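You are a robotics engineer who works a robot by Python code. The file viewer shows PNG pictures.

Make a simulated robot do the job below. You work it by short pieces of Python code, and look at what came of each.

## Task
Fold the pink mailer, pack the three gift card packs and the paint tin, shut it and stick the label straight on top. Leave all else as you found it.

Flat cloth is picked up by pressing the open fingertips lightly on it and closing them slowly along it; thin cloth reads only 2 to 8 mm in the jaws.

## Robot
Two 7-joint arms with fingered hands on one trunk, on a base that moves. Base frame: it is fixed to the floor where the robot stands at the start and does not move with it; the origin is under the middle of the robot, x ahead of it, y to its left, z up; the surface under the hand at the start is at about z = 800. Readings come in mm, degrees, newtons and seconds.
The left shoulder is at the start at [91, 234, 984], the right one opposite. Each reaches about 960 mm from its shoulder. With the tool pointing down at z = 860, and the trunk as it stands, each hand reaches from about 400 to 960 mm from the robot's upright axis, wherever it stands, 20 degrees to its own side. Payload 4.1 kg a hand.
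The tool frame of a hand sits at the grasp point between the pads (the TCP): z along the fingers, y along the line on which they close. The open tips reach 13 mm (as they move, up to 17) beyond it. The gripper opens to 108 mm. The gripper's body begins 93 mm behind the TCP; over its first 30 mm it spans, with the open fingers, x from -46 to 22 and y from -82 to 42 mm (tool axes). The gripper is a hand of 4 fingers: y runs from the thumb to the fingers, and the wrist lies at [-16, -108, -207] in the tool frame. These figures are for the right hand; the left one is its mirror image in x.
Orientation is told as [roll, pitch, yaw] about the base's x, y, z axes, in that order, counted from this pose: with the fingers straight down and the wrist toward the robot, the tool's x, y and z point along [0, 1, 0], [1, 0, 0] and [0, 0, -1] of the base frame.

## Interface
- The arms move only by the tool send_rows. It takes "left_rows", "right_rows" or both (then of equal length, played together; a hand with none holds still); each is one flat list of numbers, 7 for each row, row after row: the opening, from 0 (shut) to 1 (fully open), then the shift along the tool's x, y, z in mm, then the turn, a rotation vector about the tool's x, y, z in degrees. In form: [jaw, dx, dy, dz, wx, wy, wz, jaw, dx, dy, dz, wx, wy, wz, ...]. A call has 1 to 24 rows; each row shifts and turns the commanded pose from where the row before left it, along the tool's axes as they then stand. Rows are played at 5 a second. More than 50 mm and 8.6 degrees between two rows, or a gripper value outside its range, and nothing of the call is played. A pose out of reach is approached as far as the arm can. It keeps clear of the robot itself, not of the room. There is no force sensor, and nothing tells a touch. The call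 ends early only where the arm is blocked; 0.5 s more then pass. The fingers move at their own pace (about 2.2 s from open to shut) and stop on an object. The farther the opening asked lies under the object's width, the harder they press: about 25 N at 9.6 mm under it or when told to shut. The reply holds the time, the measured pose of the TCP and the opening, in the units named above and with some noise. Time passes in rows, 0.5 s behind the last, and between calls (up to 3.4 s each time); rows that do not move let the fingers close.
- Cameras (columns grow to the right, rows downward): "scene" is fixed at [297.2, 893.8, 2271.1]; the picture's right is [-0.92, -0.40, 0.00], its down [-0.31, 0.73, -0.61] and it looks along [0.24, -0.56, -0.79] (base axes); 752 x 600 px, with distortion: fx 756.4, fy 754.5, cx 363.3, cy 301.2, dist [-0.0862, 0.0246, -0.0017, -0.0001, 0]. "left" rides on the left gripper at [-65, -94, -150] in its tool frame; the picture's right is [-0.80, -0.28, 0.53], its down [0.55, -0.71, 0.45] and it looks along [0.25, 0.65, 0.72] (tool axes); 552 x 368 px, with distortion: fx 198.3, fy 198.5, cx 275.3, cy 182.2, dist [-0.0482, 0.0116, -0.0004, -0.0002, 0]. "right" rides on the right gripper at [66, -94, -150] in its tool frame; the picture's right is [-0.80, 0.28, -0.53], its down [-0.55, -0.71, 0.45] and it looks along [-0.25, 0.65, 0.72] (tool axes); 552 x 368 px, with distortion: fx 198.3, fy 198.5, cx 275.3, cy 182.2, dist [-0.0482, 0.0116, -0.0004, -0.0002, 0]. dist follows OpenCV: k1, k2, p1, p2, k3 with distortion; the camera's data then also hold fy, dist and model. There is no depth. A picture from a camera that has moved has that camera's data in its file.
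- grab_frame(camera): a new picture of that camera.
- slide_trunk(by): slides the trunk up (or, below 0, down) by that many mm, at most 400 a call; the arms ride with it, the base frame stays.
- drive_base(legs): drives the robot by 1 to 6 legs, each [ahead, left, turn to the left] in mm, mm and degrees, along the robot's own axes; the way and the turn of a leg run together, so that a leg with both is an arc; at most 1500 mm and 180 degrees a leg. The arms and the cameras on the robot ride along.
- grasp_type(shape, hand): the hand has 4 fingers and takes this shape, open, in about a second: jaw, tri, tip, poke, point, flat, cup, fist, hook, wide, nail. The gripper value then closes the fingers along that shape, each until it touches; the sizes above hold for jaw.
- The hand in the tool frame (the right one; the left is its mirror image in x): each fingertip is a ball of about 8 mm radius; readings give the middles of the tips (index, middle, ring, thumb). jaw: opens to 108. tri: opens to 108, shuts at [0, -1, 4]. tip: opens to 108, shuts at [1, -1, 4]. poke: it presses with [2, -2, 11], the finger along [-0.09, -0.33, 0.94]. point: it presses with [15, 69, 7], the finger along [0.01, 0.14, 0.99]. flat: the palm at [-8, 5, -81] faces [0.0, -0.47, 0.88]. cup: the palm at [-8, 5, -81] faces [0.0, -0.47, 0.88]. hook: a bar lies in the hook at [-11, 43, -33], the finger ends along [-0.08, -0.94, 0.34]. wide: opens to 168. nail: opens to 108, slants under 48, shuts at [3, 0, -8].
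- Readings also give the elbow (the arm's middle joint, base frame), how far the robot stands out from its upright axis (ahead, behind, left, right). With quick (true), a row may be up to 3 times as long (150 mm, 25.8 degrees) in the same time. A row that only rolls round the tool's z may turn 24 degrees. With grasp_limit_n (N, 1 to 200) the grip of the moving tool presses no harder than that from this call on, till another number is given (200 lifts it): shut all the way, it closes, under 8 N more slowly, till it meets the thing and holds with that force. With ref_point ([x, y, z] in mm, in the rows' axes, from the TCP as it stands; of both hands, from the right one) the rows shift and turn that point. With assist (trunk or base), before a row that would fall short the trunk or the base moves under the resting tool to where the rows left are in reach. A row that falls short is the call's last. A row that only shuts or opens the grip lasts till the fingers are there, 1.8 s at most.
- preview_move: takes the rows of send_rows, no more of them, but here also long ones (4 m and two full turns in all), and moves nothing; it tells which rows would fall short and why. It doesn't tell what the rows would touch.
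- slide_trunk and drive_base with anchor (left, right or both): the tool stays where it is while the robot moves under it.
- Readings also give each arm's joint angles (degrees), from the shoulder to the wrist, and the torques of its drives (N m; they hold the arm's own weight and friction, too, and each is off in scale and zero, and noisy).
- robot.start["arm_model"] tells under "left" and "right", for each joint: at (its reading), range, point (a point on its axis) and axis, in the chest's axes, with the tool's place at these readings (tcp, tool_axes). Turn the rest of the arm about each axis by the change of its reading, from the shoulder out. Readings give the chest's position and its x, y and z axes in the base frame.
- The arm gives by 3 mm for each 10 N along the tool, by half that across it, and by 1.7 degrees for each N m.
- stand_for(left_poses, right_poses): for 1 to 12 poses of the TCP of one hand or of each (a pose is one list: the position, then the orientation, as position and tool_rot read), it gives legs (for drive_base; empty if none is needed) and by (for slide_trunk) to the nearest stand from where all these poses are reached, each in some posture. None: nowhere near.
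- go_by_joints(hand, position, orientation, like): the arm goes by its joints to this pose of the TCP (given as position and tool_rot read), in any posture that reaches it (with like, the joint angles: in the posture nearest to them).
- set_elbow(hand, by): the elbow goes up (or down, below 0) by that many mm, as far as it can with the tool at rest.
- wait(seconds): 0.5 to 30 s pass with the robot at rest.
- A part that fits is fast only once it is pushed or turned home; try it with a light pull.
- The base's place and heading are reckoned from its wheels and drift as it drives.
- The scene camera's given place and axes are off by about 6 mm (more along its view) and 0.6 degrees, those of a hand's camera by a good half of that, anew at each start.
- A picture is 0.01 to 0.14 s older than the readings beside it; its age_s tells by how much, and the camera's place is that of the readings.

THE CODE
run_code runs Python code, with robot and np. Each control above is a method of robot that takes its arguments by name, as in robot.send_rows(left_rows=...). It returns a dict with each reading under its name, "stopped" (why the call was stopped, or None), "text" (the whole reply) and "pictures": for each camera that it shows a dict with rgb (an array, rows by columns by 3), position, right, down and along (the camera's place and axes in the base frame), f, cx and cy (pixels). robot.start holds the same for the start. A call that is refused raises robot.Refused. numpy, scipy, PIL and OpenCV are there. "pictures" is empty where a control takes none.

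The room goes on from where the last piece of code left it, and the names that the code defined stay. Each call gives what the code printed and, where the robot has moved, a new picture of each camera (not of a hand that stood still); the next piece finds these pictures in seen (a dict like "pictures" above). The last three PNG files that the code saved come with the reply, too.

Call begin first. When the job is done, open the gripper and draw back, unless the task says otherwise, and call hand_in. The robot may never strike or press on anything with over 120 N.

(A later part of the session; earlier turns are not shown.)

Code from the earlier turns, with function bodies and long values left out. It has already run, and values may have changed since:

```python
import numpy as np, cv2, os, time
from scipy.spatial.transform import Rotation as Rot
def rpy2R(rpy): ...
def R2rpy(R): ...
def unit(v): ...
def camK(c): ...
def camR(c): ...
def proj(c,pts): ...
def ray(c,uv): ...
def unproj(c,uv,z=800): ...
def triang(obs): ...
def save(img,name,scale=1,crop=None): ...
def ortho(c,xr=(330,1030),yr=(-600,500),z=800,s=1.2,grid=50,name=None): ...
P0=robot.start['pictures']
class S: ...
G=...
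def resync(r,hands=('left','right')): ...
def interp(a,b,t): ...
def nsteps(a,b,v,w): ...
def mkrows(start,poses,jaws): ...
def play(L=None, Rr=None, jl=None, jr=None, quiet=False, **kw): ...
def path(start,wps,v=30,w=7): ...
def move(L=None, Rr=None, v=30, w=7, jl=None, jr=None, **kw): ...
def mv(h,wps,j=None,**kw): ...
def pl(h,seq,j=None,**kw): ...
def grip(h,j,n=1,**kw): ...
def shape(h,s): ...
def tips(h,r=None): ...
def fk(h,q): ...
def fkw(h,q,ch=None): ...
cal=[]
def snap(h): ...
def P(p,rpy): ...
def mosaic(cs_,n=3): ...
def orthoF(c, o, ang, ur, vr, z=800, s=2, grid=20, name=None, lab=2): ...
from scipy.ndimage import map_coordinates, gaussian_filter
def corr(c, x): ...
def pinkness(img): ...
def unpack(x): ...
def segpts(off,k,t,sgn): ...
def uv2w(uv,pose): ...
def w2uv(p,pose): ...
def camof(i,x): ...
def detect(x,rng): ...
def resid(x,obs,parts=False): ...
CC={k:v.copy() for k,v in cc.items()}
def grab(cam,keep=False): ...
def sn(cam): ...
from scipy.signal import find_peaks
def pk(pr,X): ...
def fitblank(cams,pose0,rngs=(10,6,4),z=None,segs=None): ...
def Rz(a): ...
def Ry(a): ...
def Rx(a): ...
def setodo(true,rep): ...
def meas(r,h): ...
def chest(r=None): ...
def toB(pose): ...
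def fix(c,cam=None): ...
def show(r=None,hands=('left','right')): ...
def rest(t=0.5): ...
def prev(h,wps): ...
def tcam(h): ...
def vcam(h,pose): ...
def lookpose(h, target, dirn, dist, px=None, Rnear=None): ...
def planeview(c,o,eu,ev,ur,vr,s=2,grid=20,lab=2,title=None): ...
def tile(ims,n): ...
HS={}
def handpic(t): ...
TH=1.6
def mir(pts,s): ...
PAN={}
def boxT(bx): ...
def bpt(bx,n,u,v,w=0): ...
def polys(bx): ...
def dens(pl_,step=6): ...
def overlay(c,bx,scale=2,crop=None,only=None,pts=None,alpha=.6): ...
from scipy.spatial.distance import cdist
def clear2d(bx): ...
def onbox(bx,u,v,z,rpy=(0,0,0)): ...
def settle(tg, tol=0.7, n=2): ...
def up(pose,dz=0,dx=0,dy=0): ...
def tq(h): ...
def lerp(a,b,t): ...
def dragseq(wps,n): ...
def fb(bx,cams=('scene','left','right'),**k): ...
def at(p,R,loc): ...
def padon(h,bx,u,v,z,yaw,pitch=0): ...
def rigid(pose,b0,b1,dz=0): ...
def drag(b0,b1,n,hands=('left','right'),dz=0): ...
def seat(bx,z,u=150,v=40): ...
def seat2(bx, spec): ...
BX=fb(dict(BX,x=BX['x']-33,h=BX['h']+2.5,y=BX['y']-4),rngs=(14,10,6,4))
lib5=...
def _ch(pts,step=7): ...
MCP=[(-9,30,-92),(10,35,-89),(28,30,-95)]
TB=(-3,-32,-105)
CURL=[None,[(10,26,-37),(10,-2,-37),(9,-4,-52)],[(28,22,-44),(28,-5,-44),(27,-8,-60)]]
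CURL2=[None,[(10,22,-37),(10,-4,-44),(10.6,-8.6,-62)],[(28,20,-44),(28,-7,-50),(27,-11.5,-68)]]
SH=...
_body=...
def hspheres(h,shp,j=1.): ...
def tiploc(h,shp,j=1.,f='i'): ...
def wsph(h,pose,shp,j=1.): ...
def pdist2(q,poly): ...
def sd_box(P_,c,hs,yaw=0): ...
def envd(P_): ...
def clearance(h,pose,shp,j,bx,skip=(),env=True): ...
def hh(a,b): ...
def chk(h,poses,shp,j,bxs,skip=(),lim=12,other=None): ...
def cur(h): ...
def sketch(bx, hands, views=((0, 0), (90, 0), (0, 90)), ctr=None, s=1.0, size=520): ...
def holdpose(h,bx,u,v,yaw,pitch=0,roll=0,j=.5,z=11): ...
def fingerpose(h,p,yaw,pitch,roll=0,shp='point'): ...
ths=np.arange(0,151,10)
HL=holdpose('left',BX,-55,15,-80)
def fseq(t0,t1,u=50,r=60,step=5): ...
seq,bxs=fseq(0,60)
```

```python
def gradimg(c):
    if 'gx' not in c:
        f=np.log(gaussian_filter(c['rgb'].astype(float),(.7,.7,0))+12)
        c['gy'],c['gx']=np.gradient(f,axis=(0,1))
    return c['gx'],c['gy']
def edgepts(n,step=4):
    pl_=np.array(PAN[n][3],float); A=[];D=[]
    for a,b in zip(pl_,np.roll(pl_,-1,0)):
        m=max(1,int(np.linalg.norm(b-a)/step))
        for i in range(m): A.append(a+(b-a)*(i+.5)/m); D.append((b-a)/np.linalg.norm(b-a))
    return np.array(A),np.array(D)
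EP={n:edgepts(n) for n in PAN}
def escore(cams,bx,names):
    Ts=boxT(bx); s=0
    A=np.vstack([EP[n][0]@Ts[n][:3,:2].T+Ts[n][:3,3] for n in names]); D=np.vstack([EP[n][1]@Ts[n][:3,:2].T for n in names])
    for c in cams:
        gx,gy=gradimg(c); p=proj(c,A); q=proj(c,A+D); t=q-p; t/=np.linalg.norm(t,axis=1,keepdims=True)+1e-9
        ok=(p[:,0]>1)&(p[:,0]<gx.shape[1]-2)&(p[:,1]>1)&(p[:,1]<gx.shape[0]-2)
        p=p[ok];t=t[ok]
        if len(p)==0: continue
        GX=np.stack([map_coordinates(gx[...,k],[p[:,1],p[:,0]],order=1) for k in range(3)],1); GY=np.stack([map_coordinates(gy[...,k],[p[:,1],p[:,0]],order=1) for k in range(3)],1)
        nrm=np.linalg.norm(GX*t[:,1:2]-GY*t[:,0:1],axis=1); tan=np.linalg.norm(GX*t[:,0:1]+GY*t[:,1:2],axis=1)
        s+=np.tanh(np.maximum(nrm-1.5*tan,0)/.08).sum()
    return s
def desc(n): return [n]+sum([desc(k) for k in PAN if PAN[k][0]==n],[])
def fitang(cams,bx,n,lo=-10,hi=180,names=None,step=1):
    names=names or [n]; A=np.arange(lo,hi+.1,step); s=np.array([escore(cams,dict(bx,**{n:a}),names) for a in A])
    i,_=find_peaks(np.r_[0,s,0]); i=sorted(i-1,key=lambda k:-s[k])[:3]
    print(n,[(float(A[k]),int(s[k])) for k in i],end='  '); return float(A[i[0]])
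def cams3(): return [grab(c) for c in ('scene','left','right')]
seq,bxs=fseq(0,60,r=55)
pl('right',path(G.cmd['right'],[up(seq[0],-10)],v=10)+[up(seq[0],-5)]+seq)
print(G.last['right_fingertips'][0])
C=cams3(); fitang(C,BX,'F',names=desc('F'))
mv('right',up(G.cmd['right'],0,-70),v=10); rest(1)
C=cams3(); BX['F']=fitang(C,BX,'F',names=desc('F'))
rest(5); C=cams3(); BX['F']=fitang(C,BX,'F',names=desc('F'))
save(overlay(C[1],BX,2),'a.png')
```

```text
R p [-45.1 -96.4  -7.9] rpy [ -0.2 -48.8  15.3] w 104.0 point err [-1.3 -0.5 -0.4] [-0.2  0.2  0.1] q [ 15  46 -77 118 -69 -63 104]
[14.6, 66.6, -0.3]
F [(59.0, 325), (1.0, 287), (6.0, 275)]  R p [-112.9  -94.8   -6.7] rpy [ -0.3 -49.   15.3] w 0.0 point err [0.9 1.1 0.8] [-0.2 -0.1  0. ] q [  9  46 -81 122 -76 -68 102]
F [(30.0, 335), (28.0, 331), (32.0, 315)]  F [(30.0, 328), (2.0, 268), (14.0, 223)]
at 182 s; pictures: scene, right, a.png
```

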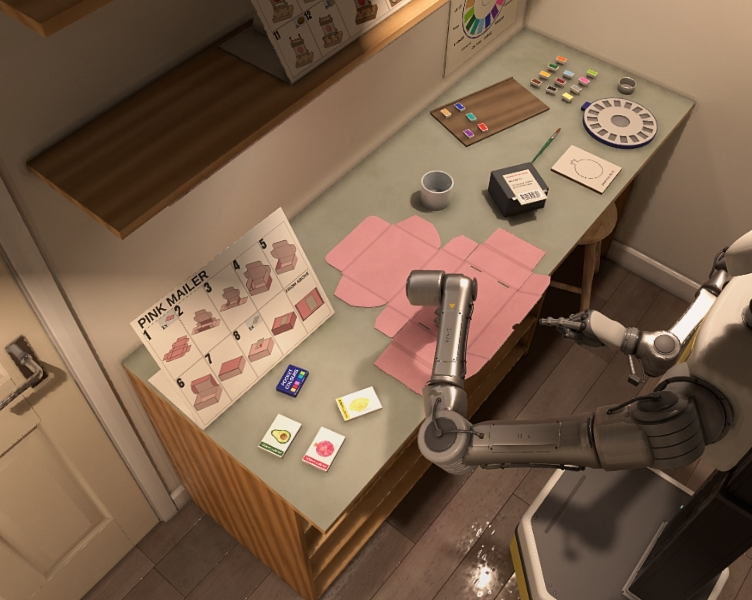

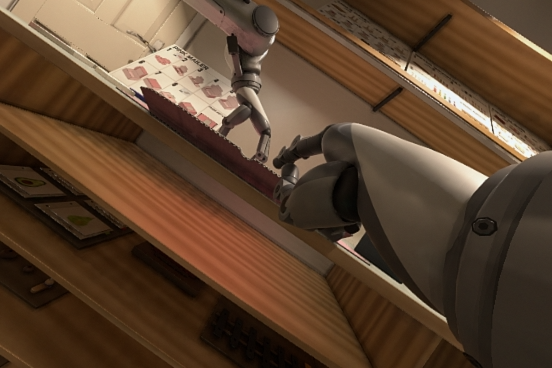

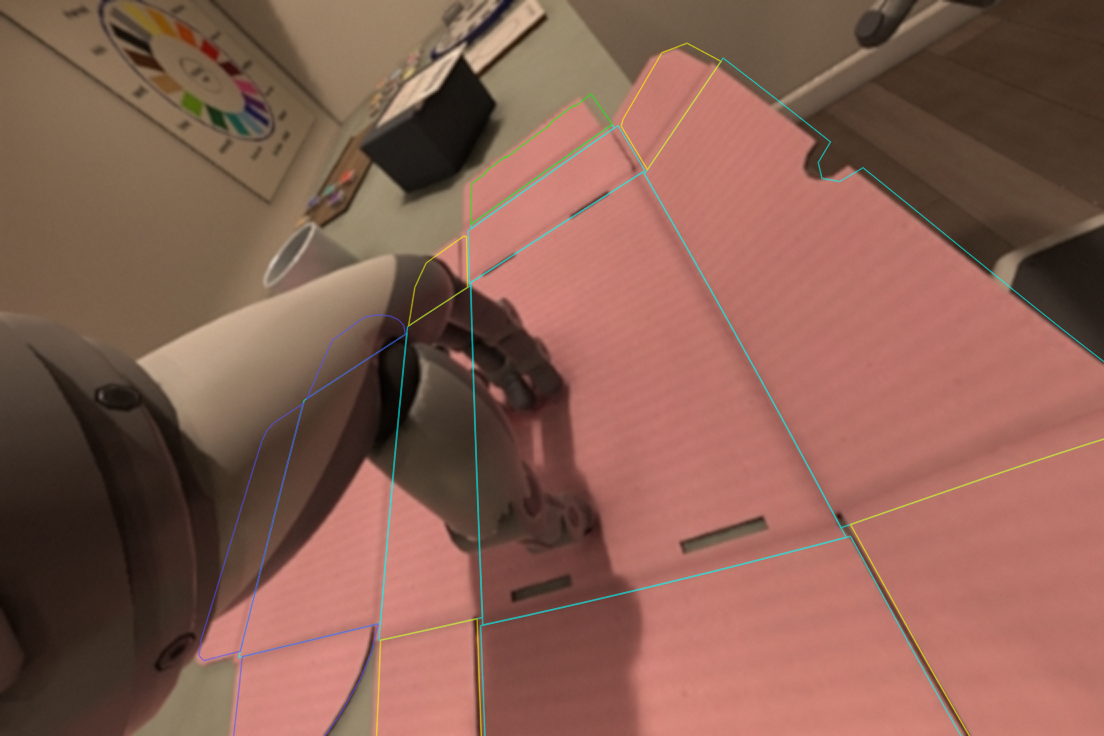

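```python
from scipy.optimize import minimize
def refine(cams,bx,keys,names=None,rng=None,it=3,verbose=True):
    names=names or list(PAN); b=dict(bx)
    sc={'x':1,'y':1,'h':.3,'z':1,'py':.4,'rx':.3}
    for r_ in (rng or (6,3,1.5))[:it]:
        for k in keys:
            s_=sc.get(k,1.); A=b.get(k,0)+np.linspace(-r_,r_,13)*s_
            nm=names if k in sc else [n for n in desc(k) if n in names] or [k]
            b[k]=float(A[np.argmax([escore(cams,dict(b,**{k:a}),nm) for a in A])])
    if verbose: print({k:round(float(v),1) for k,v in b.items()})
    return b
FLAT=[4,5,6,7,8,9,10,11,12,13,14,15]
BX=fb(BX,segs=FLAT); BX['F']=fitang(C,BX,'F',names=desc('F')); print()
def foldF(t1):
    global BX
    seq,bxs=fseq(max(BX['F']-10,20),t1,r=55)
    pl('right',path(G.cmd['right'],[up(seq[0],0,-20),seq[0]],v=20)+seq,quiet=True)
    C=cams3(); fitang(C,BX,'F',names=desc('F')); print(G.last['right_fingertips'][0])
    back,_=fseq(t1,max(25,t1-80),r=55,step=7)
    pl('right',back+path(back[-1],[up(back[-1],0,-30)],v=15),quiet=True); rest(1)
    BX=fb(BX,segs=FLAT); C=cams3(); BX['F']=fitang(C,BX,'F',names=desc('F')); print()
    return C
C=foldF(90); C=foldF(120)
save(overlay(C[1],BX,2),'a.png')
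```

```text
blank [110.5 -21.7   1.2   1.6] 199 0.17
F [(28.0, 408), (2.0, 254), (0.0, 250)]  
F [(92.0, 409), (18.0, 352), (86.0, 325)]  [15.6, 72.0, -2.6]
blank [115.1 -23.9   3.5   1.6] 202 0.21
F [(55.0, 359), (78.0, 271), (95.0, 249)]  
F [(28.0, 317), (32.0, 284), (81.0, 269)]  [15.4, 69.6, -1.1]
blank [118.9 -25.1   5.2   1.6] 209 0.17
F [(79.0, 550), (76.0, 496), (68.0, 430)]
at 198 s; pictures: scene, right, a.png
```

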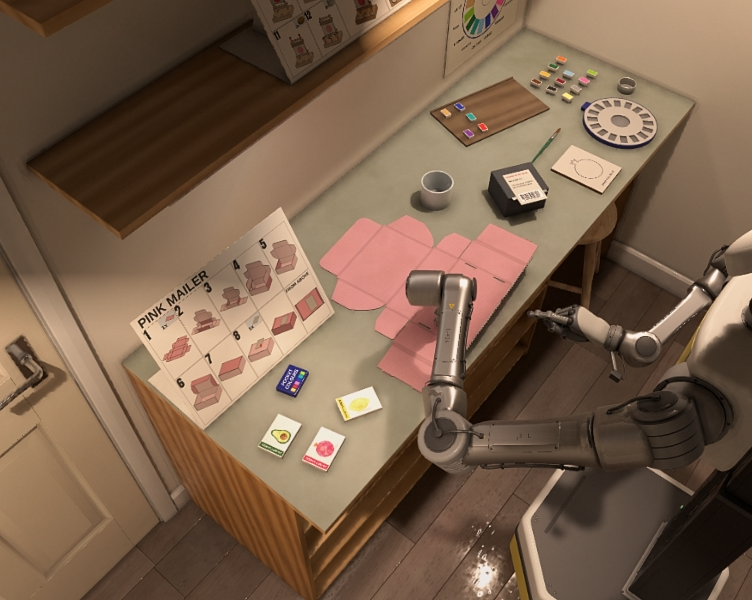

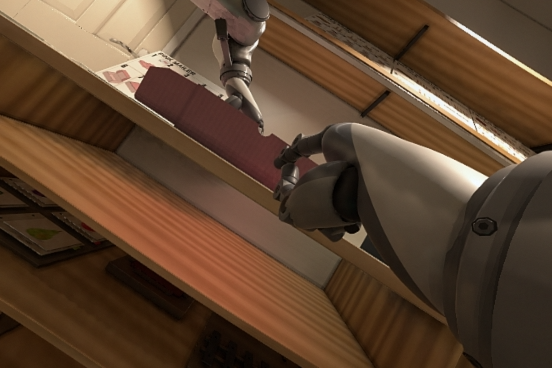

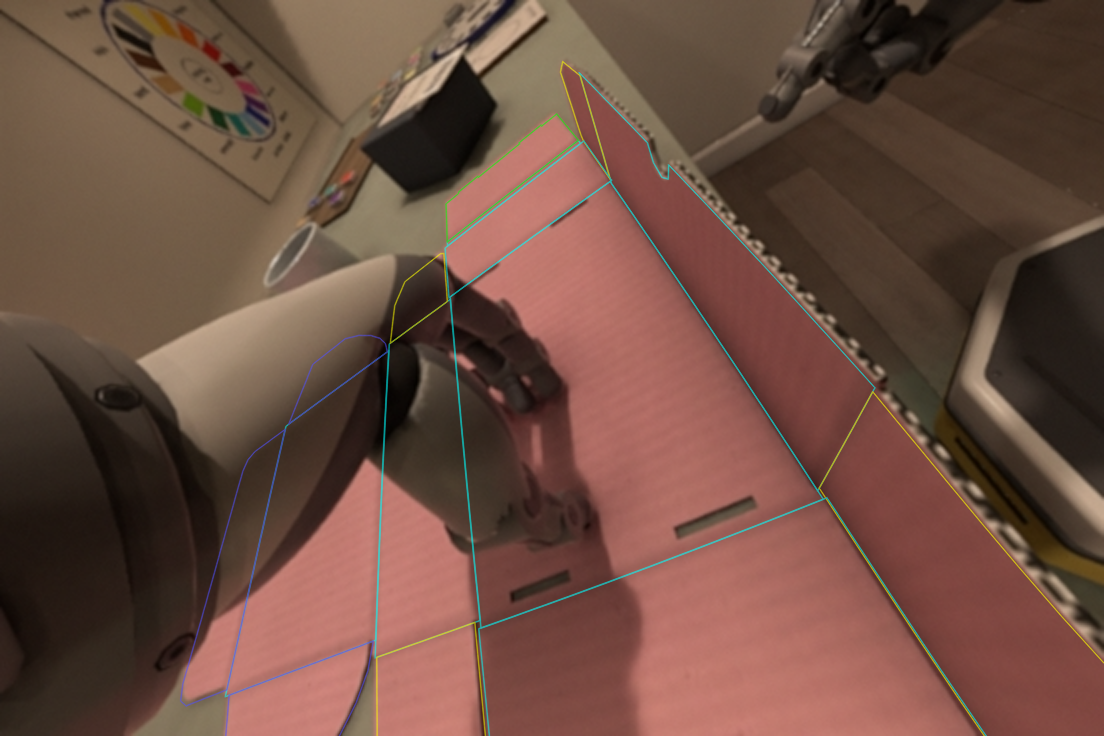

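```python
seq,bxs=fseq(70,120,r=55,step=10)
pl('right',path(G.cmd['right'],[up(seq[0],0,-20),seq[0]],v=25)+seq,quiet=True)
t_=tips('right')[0]; print('tip',t_)
rest(10)
BX=fb(BX,segs=FLAT); C=cams3(); fitang(C,BX,'F',95,150,names=desc('F')); print(tips('right')[0],tq('right'))
back,_=fseq(120,70,r=55,step=10)
pl('right',back+path(back[-1],[up(back[-1],0,-30)],v=15),quiet=True); rest(1)
BX=fb(BX,segs=FLAT); C=cams3(); BX['F']=fitang(C,BX,'F',50,120,names=desc('F')); print()
ims=[]
for k in ('nail .35','jaw 1'):
    c,(p,R),ft,w=HS[k]
    ims.append(planeview(c,p,R[:,1],-R[:,2],(-75,75),(-20,40),s=8,grid=5,title=k))
save(np.vstack(ims),'a.png')
```

```text
tip [ 64.5 -81.4  50.8]
blank [119.3 -25.1   5.3   1.6] 220 0.22
F [(123.0, 376), (95.0, 310), (99.0, 277)]  [ 66.  -81.5  52.2] [10.3  5.8  6.4  4.8 -1.1  0.4  0.1]
blank [119.1 -25.2   5.3   1.6] 198 0.17
F [(94.0, 486), (98.0, 471), (96.0, 450)]
at 214 s; pictures: scene, right, a.png
```

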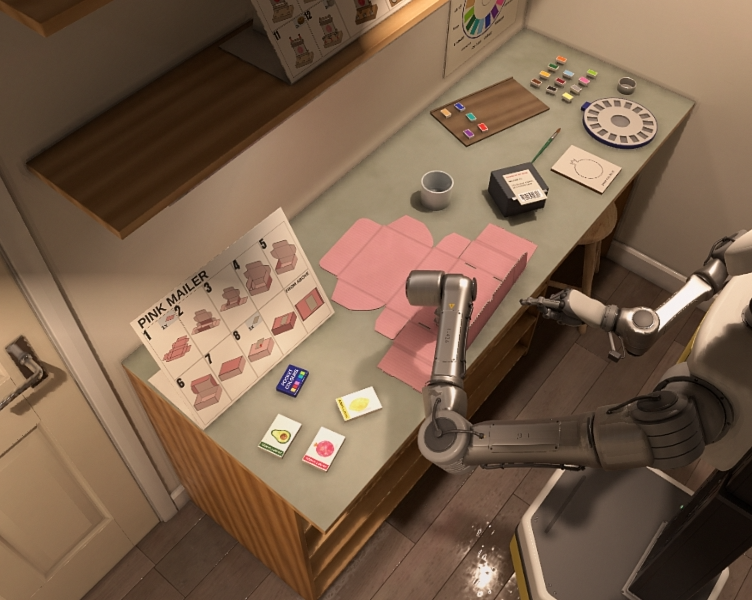

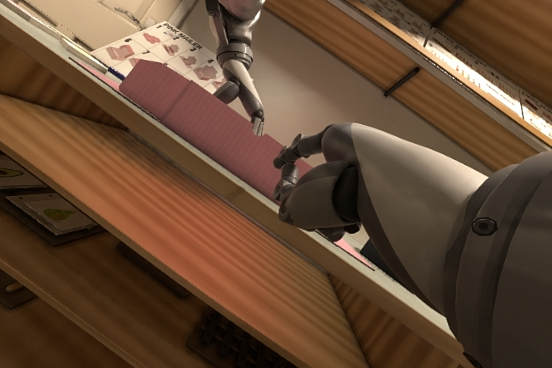

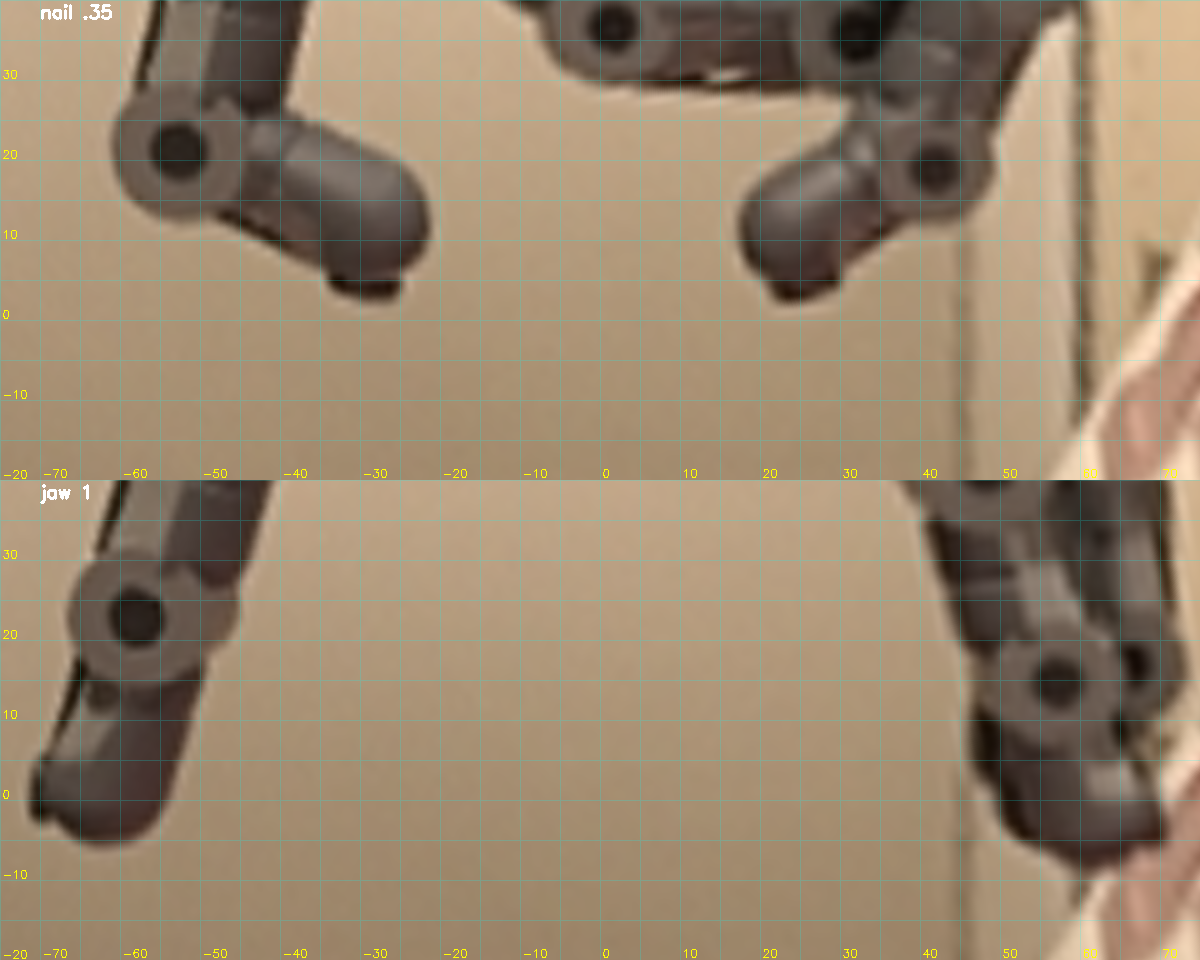

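```python
mv('right',up(G.cmd['right'],90,-10,-100))
shape('right','nail')
def nailpose(bx,u,v,z,pitch=-8,yaw=90,h='right',f='t',j=.38):
    p=bpt(bx,'base',u,v); p[2]=z
    return at(p,Rz(bx['h']+yaw)@rpy2R([0,pitch,0]),tiploc(h,'nail',j,f))
p0=nailpose(BX,270.5+14,-15,25)
print(chk('right',[up(p0,100),p0,up(p0,-17)],'nail',.38,BX,other=cur('left'),lim=25))
print(prev('right',[up(p0,100),p0,up(p0,-17)]))
```

```text
R p [ -62.  -213.3   90.1] rpy [ -0.1 -45.9  15.3] w 103.7 point err [-0.3 -1.8 -0.4] [-0.1  0.1  0.2] q [  8  71 -65 137 -61 -57 106]
{'table': (-0.5, 'tT', 2), 'Ir': (5.1, 'iT', 2), 'printer': (13.7, 'body', 2), 'Rr': (20.9, 'i', 2)}
every row is in reach
at 216 s; pictures: scene, right
```

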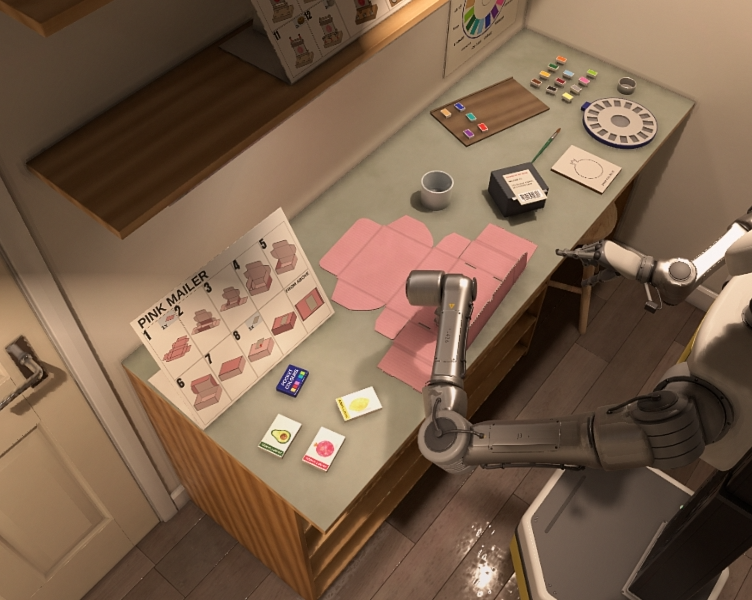

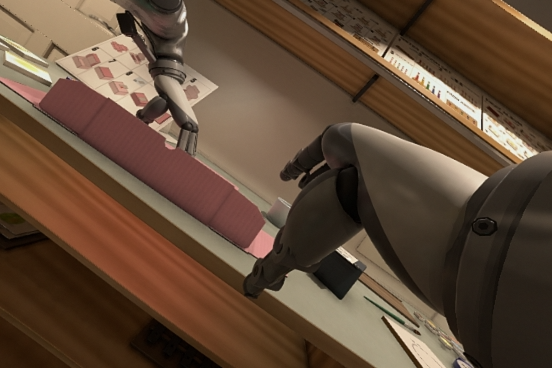

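```python
def oldcam(c,cam):
    d=corr(c,CC[cam]); d['cam']=cam; o,Rw=G.W0
    d['position']=Rw.T@(d['position']-o)
    for k in ('right','down','along'): d[k]=Rw.T@d[k]
    return d
def zoom(c,crop,s=6,step=10,gain=1.):
    x0,y0,x1,y1=crop
    im=cv2.resize(c['rgb'][y0:y1,x0:x1],None,fx=s,fy=s,interpolation=cv2.INTER_CUBIC)
    if gain!=1: im=(255*(im/255.)**(1/gain)).astype(np.uint8)
    for x_ in range(-(-x0//step)*step,x1,step):
        q=int((x_-x0+.5)*s); cv2.line(im,(q,0),(q,8),(255,255,0),1); cv2.putText(im,str(x_),(q-10,20),0,.35,(255,255,0),1)
    for y_ in range(-(-y0//step)*step,y1,step):
        q=int((y_-y0+.5)*s); cv2.line(im,(0,q),(8,q),(255,255,0),1); cv2.putText(im,str(y_),(10,q+4),0,.35,(255,255,0),1)
    return im
cS=grab('scene'); cR0=oldcam(P0['right'],'right'); cLn=grab('left'); cR8=oldcam(cal[8],'right')
save(tile([zoom(cS,(470,145,570,235),7,gain=1.6),zoom(cR0,(285,275,385,365),7,gain=1.6),zoom(cLn,(170,15,270,105),7,gain=1.6),zoom(cR8,(280,278,380,368),7,gain=1.6)],2),'a.png')
```

```text
at 216 s; pictures: a.png
```

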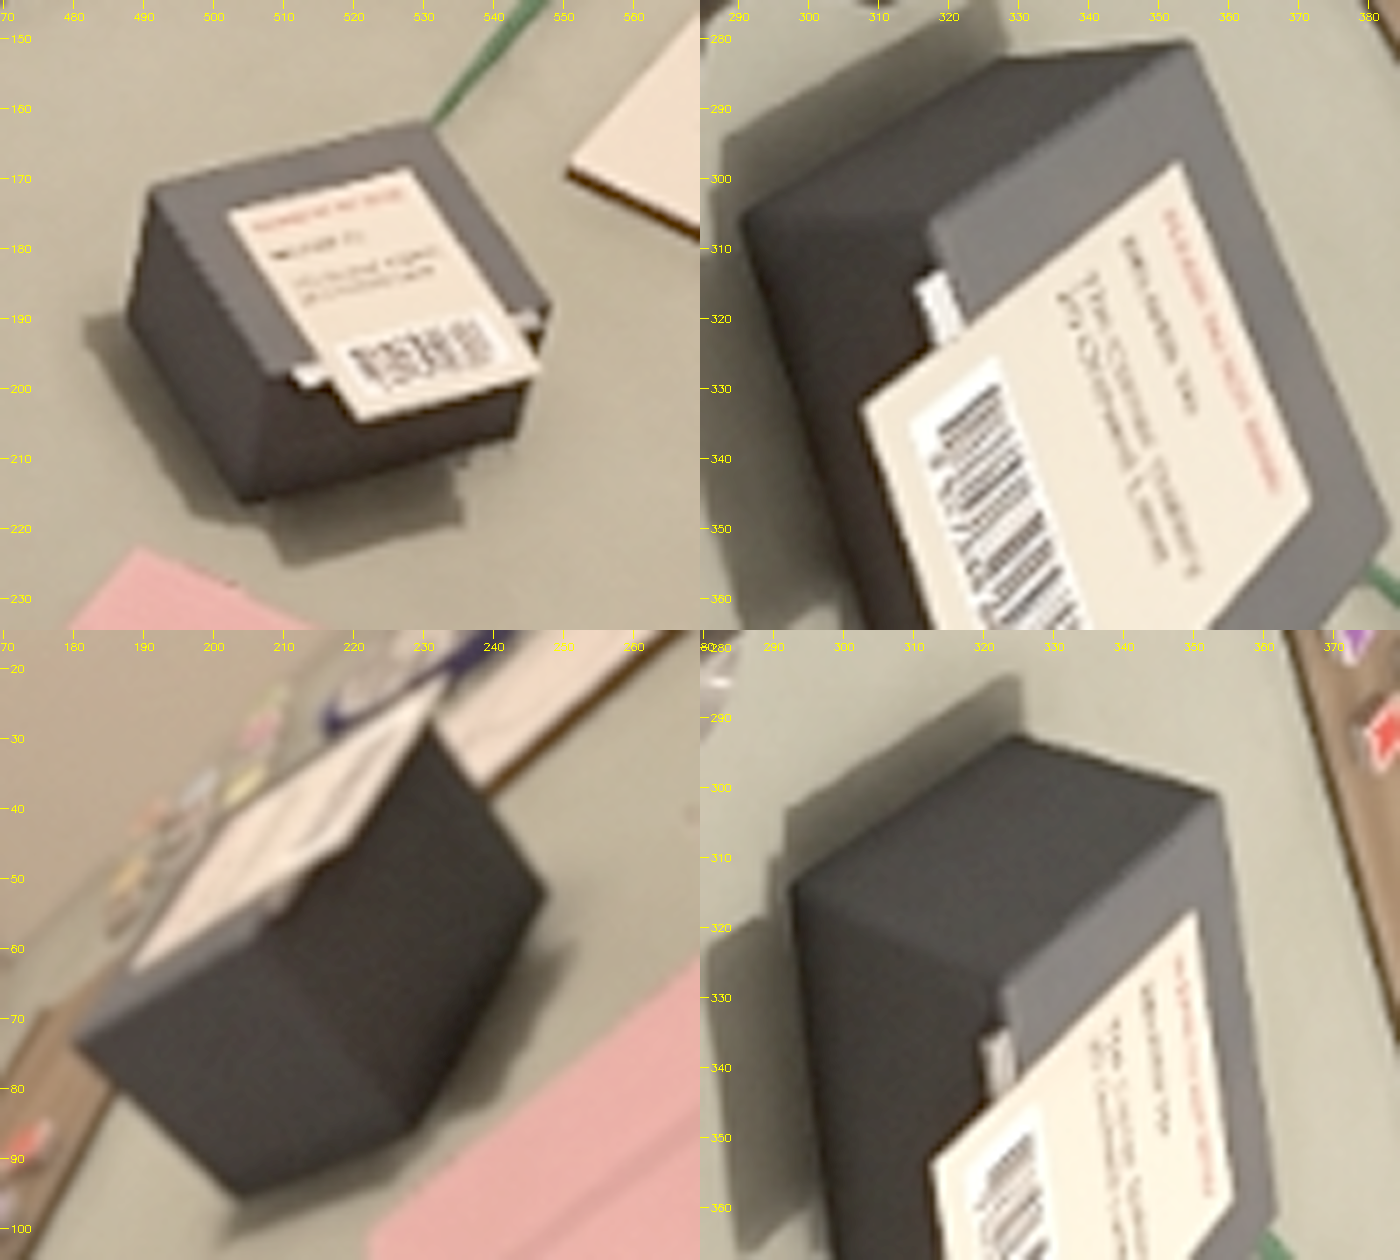

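```python
pts={'top back-left':[(cS,(490.8,171.3)),(cR0,(354.8,280.2)),(cLn,(180,73.5)),(cR8,(353.7,301))],
'top back-right':[(cS,(530.5,161.8)),(cR0,(382.7,351)),(cR8,(362,361))],
'top front-left':[(cS,(508,198.5)),(cR0,(317,305.5)),(cR8,(322.5,329))],
'bot front-left':[(cS,(504.5,216.5)),(cR0,(290,305.5)),(cLn,(229,86)),(cR8,(292.3,314))],
'bot back-left':[(cS,(487.7,190)),(cR0,(328,283)),(cLn,(204.3,96)),(cR8,(324.5,292.3))],
'bot front-right':[(cS,(543.2,207)),(cLn,(247.7,52.3))],
'label back-left':[(cS,(502,174.7)),(cR0,(353,297.7)),(cLn,(188,63.3)),(cR8,(350.3,317.5))],
'label back-right':[(cS,(528,168.5)),(cR0,(372,346)),(cR8,(355.7,358.5))],
'label front-left':[(cS,(520.6,205)),(cR0,(307.5,332.3)),(cR8,(312.5,353.5))],
'label front-right':[(cS,(547.3,197.5)),(cLn,(233,21.3))]}
PR={}
for k,o in pts.items(): PR[k],e=triang(o); print(k,PR[k],e)
```

```text
top back-left [ 285.5 -386.5   72.8] [1.4, 1.4, 2.0, 1.5]
top back-right [ 220.3 -479.    78.2] [0.5, 0.6, 0.2]
top front-left [ 192.  -323.2   79. ] [1.0, 1.2, 1.2]
bot front-left [ 195.2 -330.     2.6] [0.5, 0.7, 0.5, 0.7]
bot back-left [ 287.  -389.9   -0.5] [1.2, 2.3, 3.2, 1.3]
bot front-right [ 134.9 -427.7    1.7] [0.6, 0.6]
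label back-left [ 253.9 -391.    75.4] [0.7, 0.4, 0.9, 1.3]
label back-right [ 211.3 -450.9   79.4] [0.3, 0.2, 0.1]
label front-left [ 154.3 -324.5   79. ] [1.3, 1.0, 0.6]
label front-right [ 117.6 -393.9   75. ] [0.6, 0.6]
at 216 s; pictures: none, as the robot has not moved
```

```python
def envd(P_):
    d={'table':sd_box(P_,np.array([310,-200,-401.]),np.array([310,900,400.]))}
    r=np.hypot(P_[:,0]-378,P_[:,1]+268)-43; z=P_[:,2]-95; d['mug']=np.hypot(np.maximum(r,0),np.maximum(z,0))+np.minimum(np.maximum(r,z),0)
    d['printer']=sd_box(P_,np.array([208,-404,39.]),np.array([57,58,40.]),-33.5)
    d['label']=sd_box(P_,np.array([184,-390,78.]),np.array([60,40,2.]),-33.5)
    d['sheet']=sd_box(P_,np.array([445,402,140.]),np.array([102,212,140.]))
    if not getattr(G,'packed',False): d['packs']=sd_box(P_,np.array([200,435,7.]),np.array([120,138,8.]))
    return d
for v,yaw in ((-62,80),(-62,90),(-45,80),(-15,75)):
    p0=nailpose(BX,270.5+14,v,25,yaw=yaw)
    print(v,yaw,chk('right',[up(p0,100),p0,up(p0,-17),up(p0,10,0,25)],'nail',.38,BX,other=cur('left'),lim=35))
```

```text
-62 80 {'table': (0.5, 'tT', 2), 'Ir': (5.1, 'iT', 2), 'EFr': (12.2, 'i', 3), 'Rr': (21.1, 'i', 2), 'Or': (25.7, 'i', 2), 'label': (27.7, 'body', 2)}
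-62 90 {'EFr': (-0.0, 'i', 3), 'table': (0.5, 'tT', 2), 'Ir': (5.1, 'iT', 2), 'Rr': (20.9, 'i', 2), 'Or': (25.5, 'i', 2), 'label': (25.5, 'body', 2)}
-45 80 {'table': (0.5, 'tT', 2), 'Ir': (3.8, 'tT', 2), 'Rr': (21.1, 'i', 2), 'label': (24.4, 'body', 2), 'Or': (25.7, 'i', 2), 'EFr': (29.0, 'i', 3)}
-15 75 {'table': (0.5, 'tT', 2), 'Ir': (5.1, 'iT', 2), 'label': (7.9, 't', 1), 'Rr': (21.7, 'i', 2), 'Or': (26.3, 'i', 2), 'printer': (28.1, 'body', 2)}
at 216 s; pictures: none, as the robot has not moved
```

```python
p0=nailpose(BX,270.5+14,-62,25,yaw=80)
mv('right',[up(G.cmd['right'],70),up(p0,120,-30),up(p0,50),p0],j=.38)
settle({'right':p0}); print(G.last['right_fingertips'])
for z in (14,11,9,7,5):
    mv('right',up(p0,z-25),quiet=True); print(z,'%.1f'%(meas(G.last,'right')[0][2]-G.cmd['right'][0][2]),tips('right')[[3,0]].ravel(),G.last['right_fingertips'][3],tq('right')[[0,3,5]])
save(overlay(grab('right'),BX,3,(100,100,400,368)),'a.png')
```

```text
NOTE ['right hand out of reach, approached as far as the arm can: row 3 (row 3: joint 4 at its end (1 is at the shoulder); short by 23.0 mm and 0.0 degrees)']
R p [ -60.3 -210.7  138. ] rpy [  0.2 -46.2  14.9] w 56.5 nail err [-145.1   73.7  117.9] [ 31.3 -25.9 -67.6] q [  9  73 -62 144 -54 -59 101]
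Traceback (most recent call last):
  File "code37", line 3, in <module>
    mv('right',[up(G.cmd['right'],70),up(p0,120,-30),up(p0,50),p0],j=.38)
    ~~^^^^^^^^^^^^^^^^^^^^^^^^^^^^^^^^^^^^^^^^^^^^^^^^^^^^^^^^^^^^^^^^^^^
RuntimeError: fell short
at 217 s; pictures: scene, right
```

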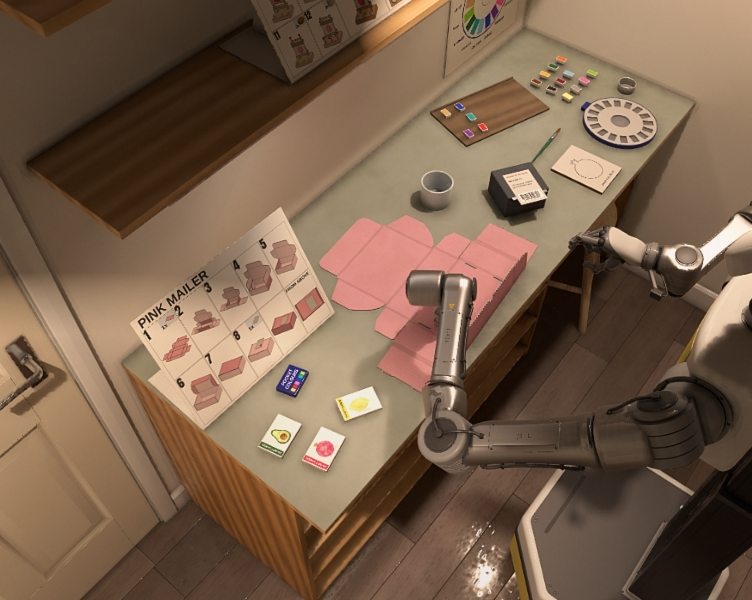

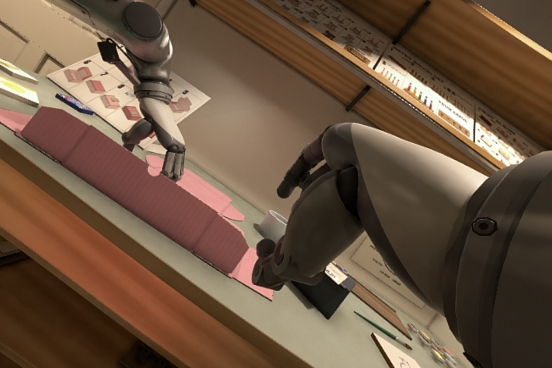

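```python
def precheck(h,seq):
    idx=sorted(set(np.linspace(0,len(seq)-1,min(len(seq),24)).round().astype(int)))
    t=prev(h,[seq[i] for i in idx])
    if not t.startswith('every row is in reach'): raise RuntimeError(h+' preview: '+t)
def go(L=None,Rr=None,v=30,w=7,jl=None,jr=None,bx='cur',lim=4,fin=True,skip=(),quiet=False,**kw):
    # checked free-air move
    f=lambda x:[x] if isinstance(x,tuple) else x
    bx=BX if isinstance(bx,str) else bx
    sq={h:path(G.cmd[h],f(x),v,w) for h,x in (('left',L),('right',Rr)) if x is not None}; jj={'left':jl,'right':jr}
    for h,s in sq.items():
        precheck(h,s); o='left' if h=='right' else 'right'
        oth=[(o,sq[o][min(i,len(sq[o])-1)],G.last[o+'_shape'],G.jaw[o]) for i in range(len(s))] if o in sq else cur(o)
        for j in {G.jaw[h],jj[h] if jj[h] is not None else G.jaw[h]}:
            s2=s if j==(jj[h] if jj[h] is not None else G.jaw[h]) else s[:6]
            c=chk(h,s2,G.last[h+'_shape'],j,bx,skip,other=oth)
            bad={k:v_ for k,v_ in c.items() if v_[0]<(lim if k!='hand' else 8)}
            if bad: raise RuntimeError('%s clearance %s of %d'%(h,bad,len(s)))
    r=play(sq.get('left'),sq.get('right'),jl,jr,quiet=True,**kw)
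    if fin: settle({h:s[-1] for h,s in sq.items()})
    if not quiet: show(G.last,list(sq))
def g1(h,wps,j=None,**kw): return go(L=wps,jl=j,**kw) if h=='left' else go(Rr=wps,jr=j,**kw)
g1('right',[up(G.cmd['right'],20,60),up(p0,130,-20),up(p0,50),p0],j=.38)
print(G.last['right_fingertips'])
for z in (14,11,9,7,5):
    mv('right',up(p0,z-25),quiet=True); print(z,'%.1f'%(meas(G.last,'right')[0][2]-G.cmd['right'][0][2]),tips('right')[[3,0]].ravel(),G.last['right_fingertips'][3],tq('right')[[0,3,5]])
save(overlay(grab('right'),BX,3,(100,100,400,368)),'a.png')
```

```text
R p [  83.8 -285.6   19.1] rpy [-0.1 -8.6 85.3] w 41.0 nail err [0. 0. 0.] [0. 0. 0.] q [ 55  68 -80  79 -37  51  85]
[[0.3, 28.6, -7.9], [-11.2, -3.6, -50.9], [-26.7, -7.7, -60.4], [-1.0, -29.4, -8.7]]
14 -0.9 [  83.3 -314.1   12.8   86.8 -256.6   20. ] [-1.0, -29.4, -8.7] [17.8 -0.1  0.4]
11 -0.7 [  83.8 -314.6   10.    87.4 -257.1   17.2] [-1.0, -29.4, -8.7] [18.1 -0.3  0.4]
9 0.7 [  82.6 -316.4    9.4   86.1 -258.9   16.6] [-1.0, -29.4, -8.7] [17.4 -0.1  0.5]
7 1.3 [  83.4 -316.6    8.1   86.9 -259.2   15.1] [-1.0, -29.4, -8.7] [16.2  0.2  0.6]
5 3.9 [  83.3 -315.8   10.1   85.8 -258.5   15.7] [-1.9, -28.9, -10.1] [15.9 -0.5 -0.2]
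at 226 s; pictures: scene, right, a.png
```

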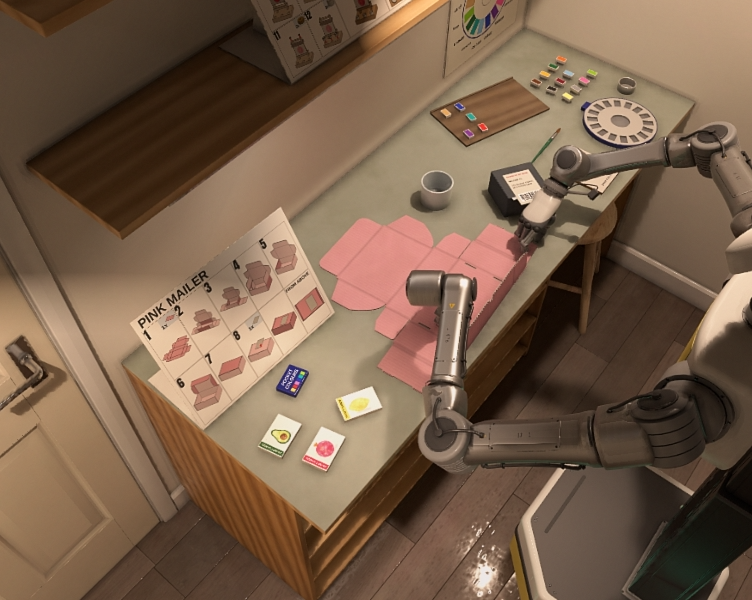

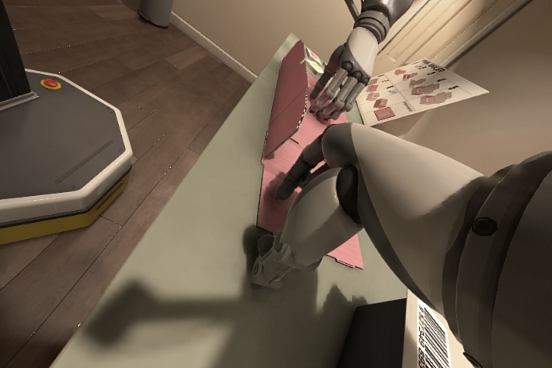

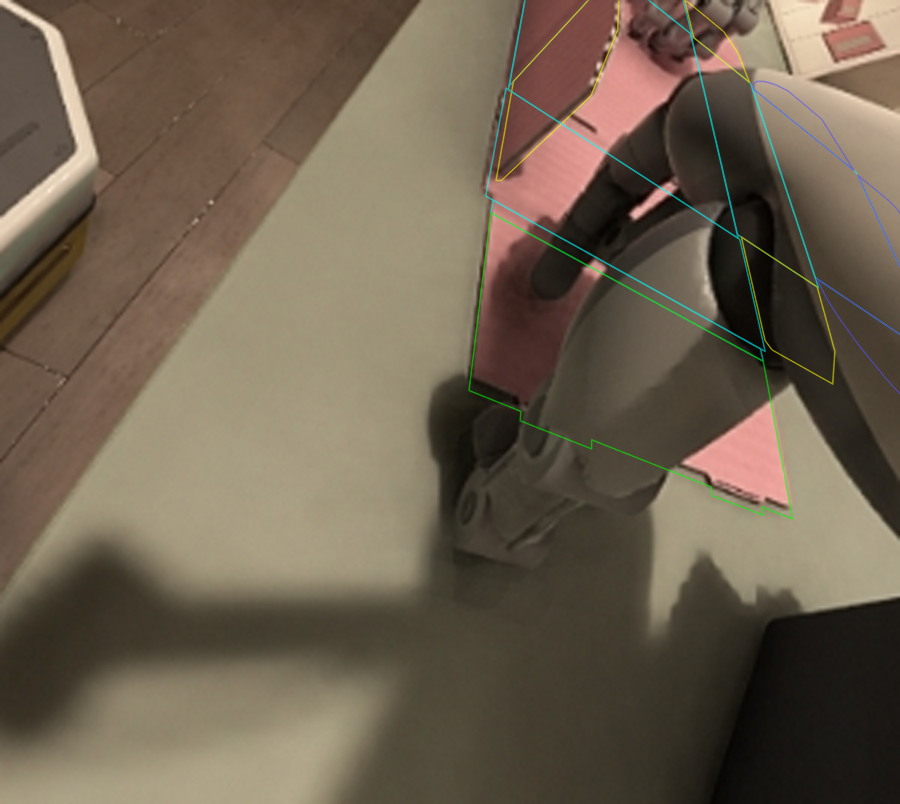

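```python
ims=[]
for du in (14,6,2,-2,-6):
    mv('right',nailpose(BX,270.5+du,-62,7,yaw=80),v=4,quiet=True); print(du,tips('right')[3],G.last['right_fingertips'][3])
    ims.append(zoom(grab('right'),(220,180,380,300),3,20,1.6))
save(tile(ims,3),'a.png')
BX2=fb(BX,segs=FLAT)
```

```text
14 [  83.1 -315.5    8.3] [-1.1, -29.2, -8.8]
6 [  82.5 -309.8    9.6] [-1.3, -30.0, -9.6]
2 [  84.  -304.9    9.8] [-1.2, -28.8, -9.4]
-2 [  83.5 -304.3    7.6] [-2.2, -30.4, -7.5]
-6 [  82.6 -301.9    8.9] [-1.8, -31.1, -8.9]
blank [118.9 -23.9   5.4   1.6] 220 0.16
at 229 s; pictures: scene, right, a.png
```

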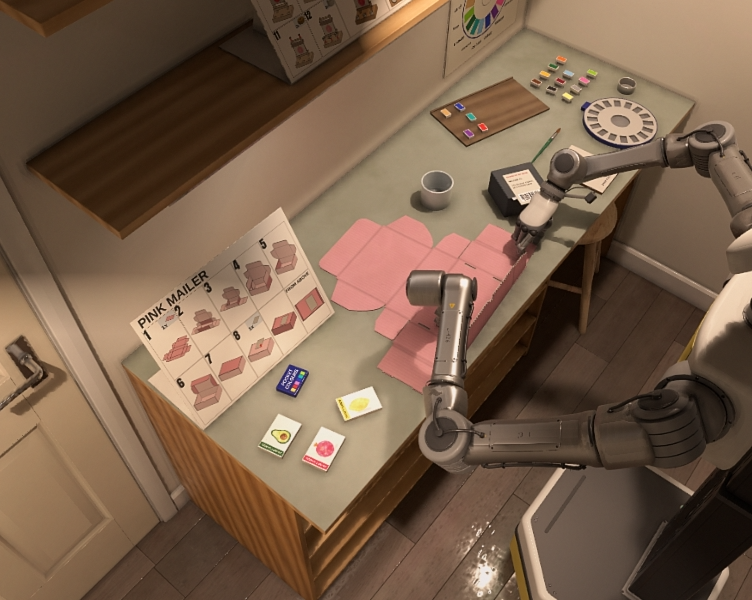

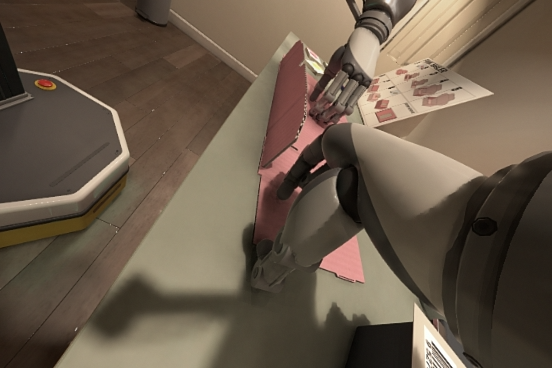

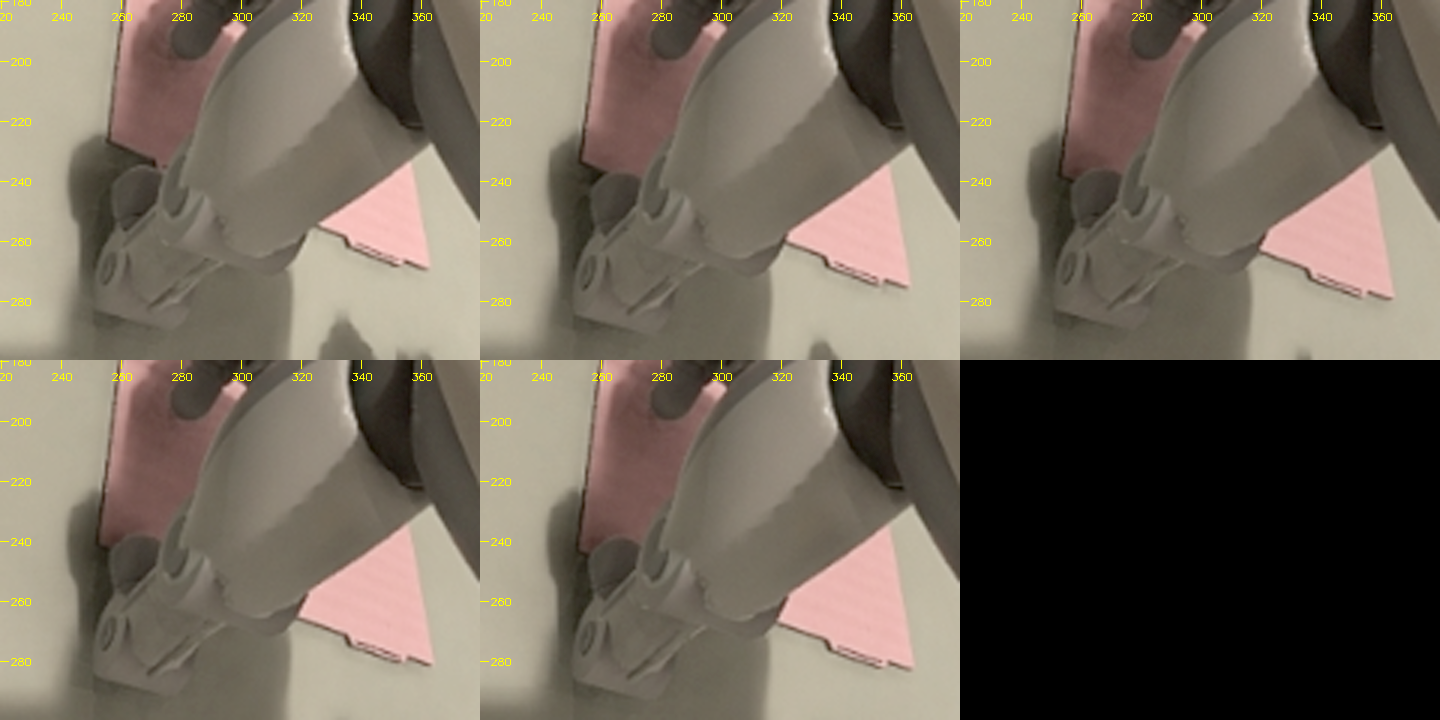

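```python
ims=[]
for du,z in ((-6,12),(-6,17),(-7,24),(-8,32)):
    mv('right',nailpose(BX,270.5+du,-62,z,yaw=80),v=3,quiet=True); print(du,tips('right')[3],G.last['right_fingertips'][3])
    ims.append(zoom(grab('right'),(220,180,380,300),3,20,1.6))
save(tile(ims,2),'a.png')
```

```text
-6 [  82.9 -300.7   10.2] [-0.9, -30.7, -8.3]
-6 [  80.8 -297.4   14.3] [-0.7, -26.7, -8.4]
-7 [  80.3 -293.3   23.3] [-0.7, -26.7, -8.4]
-8 [  80.4 -292.9   32.7] [-1.2, -27.6, -8.5]
at 232 s; pictures: scene, right, a.png
```

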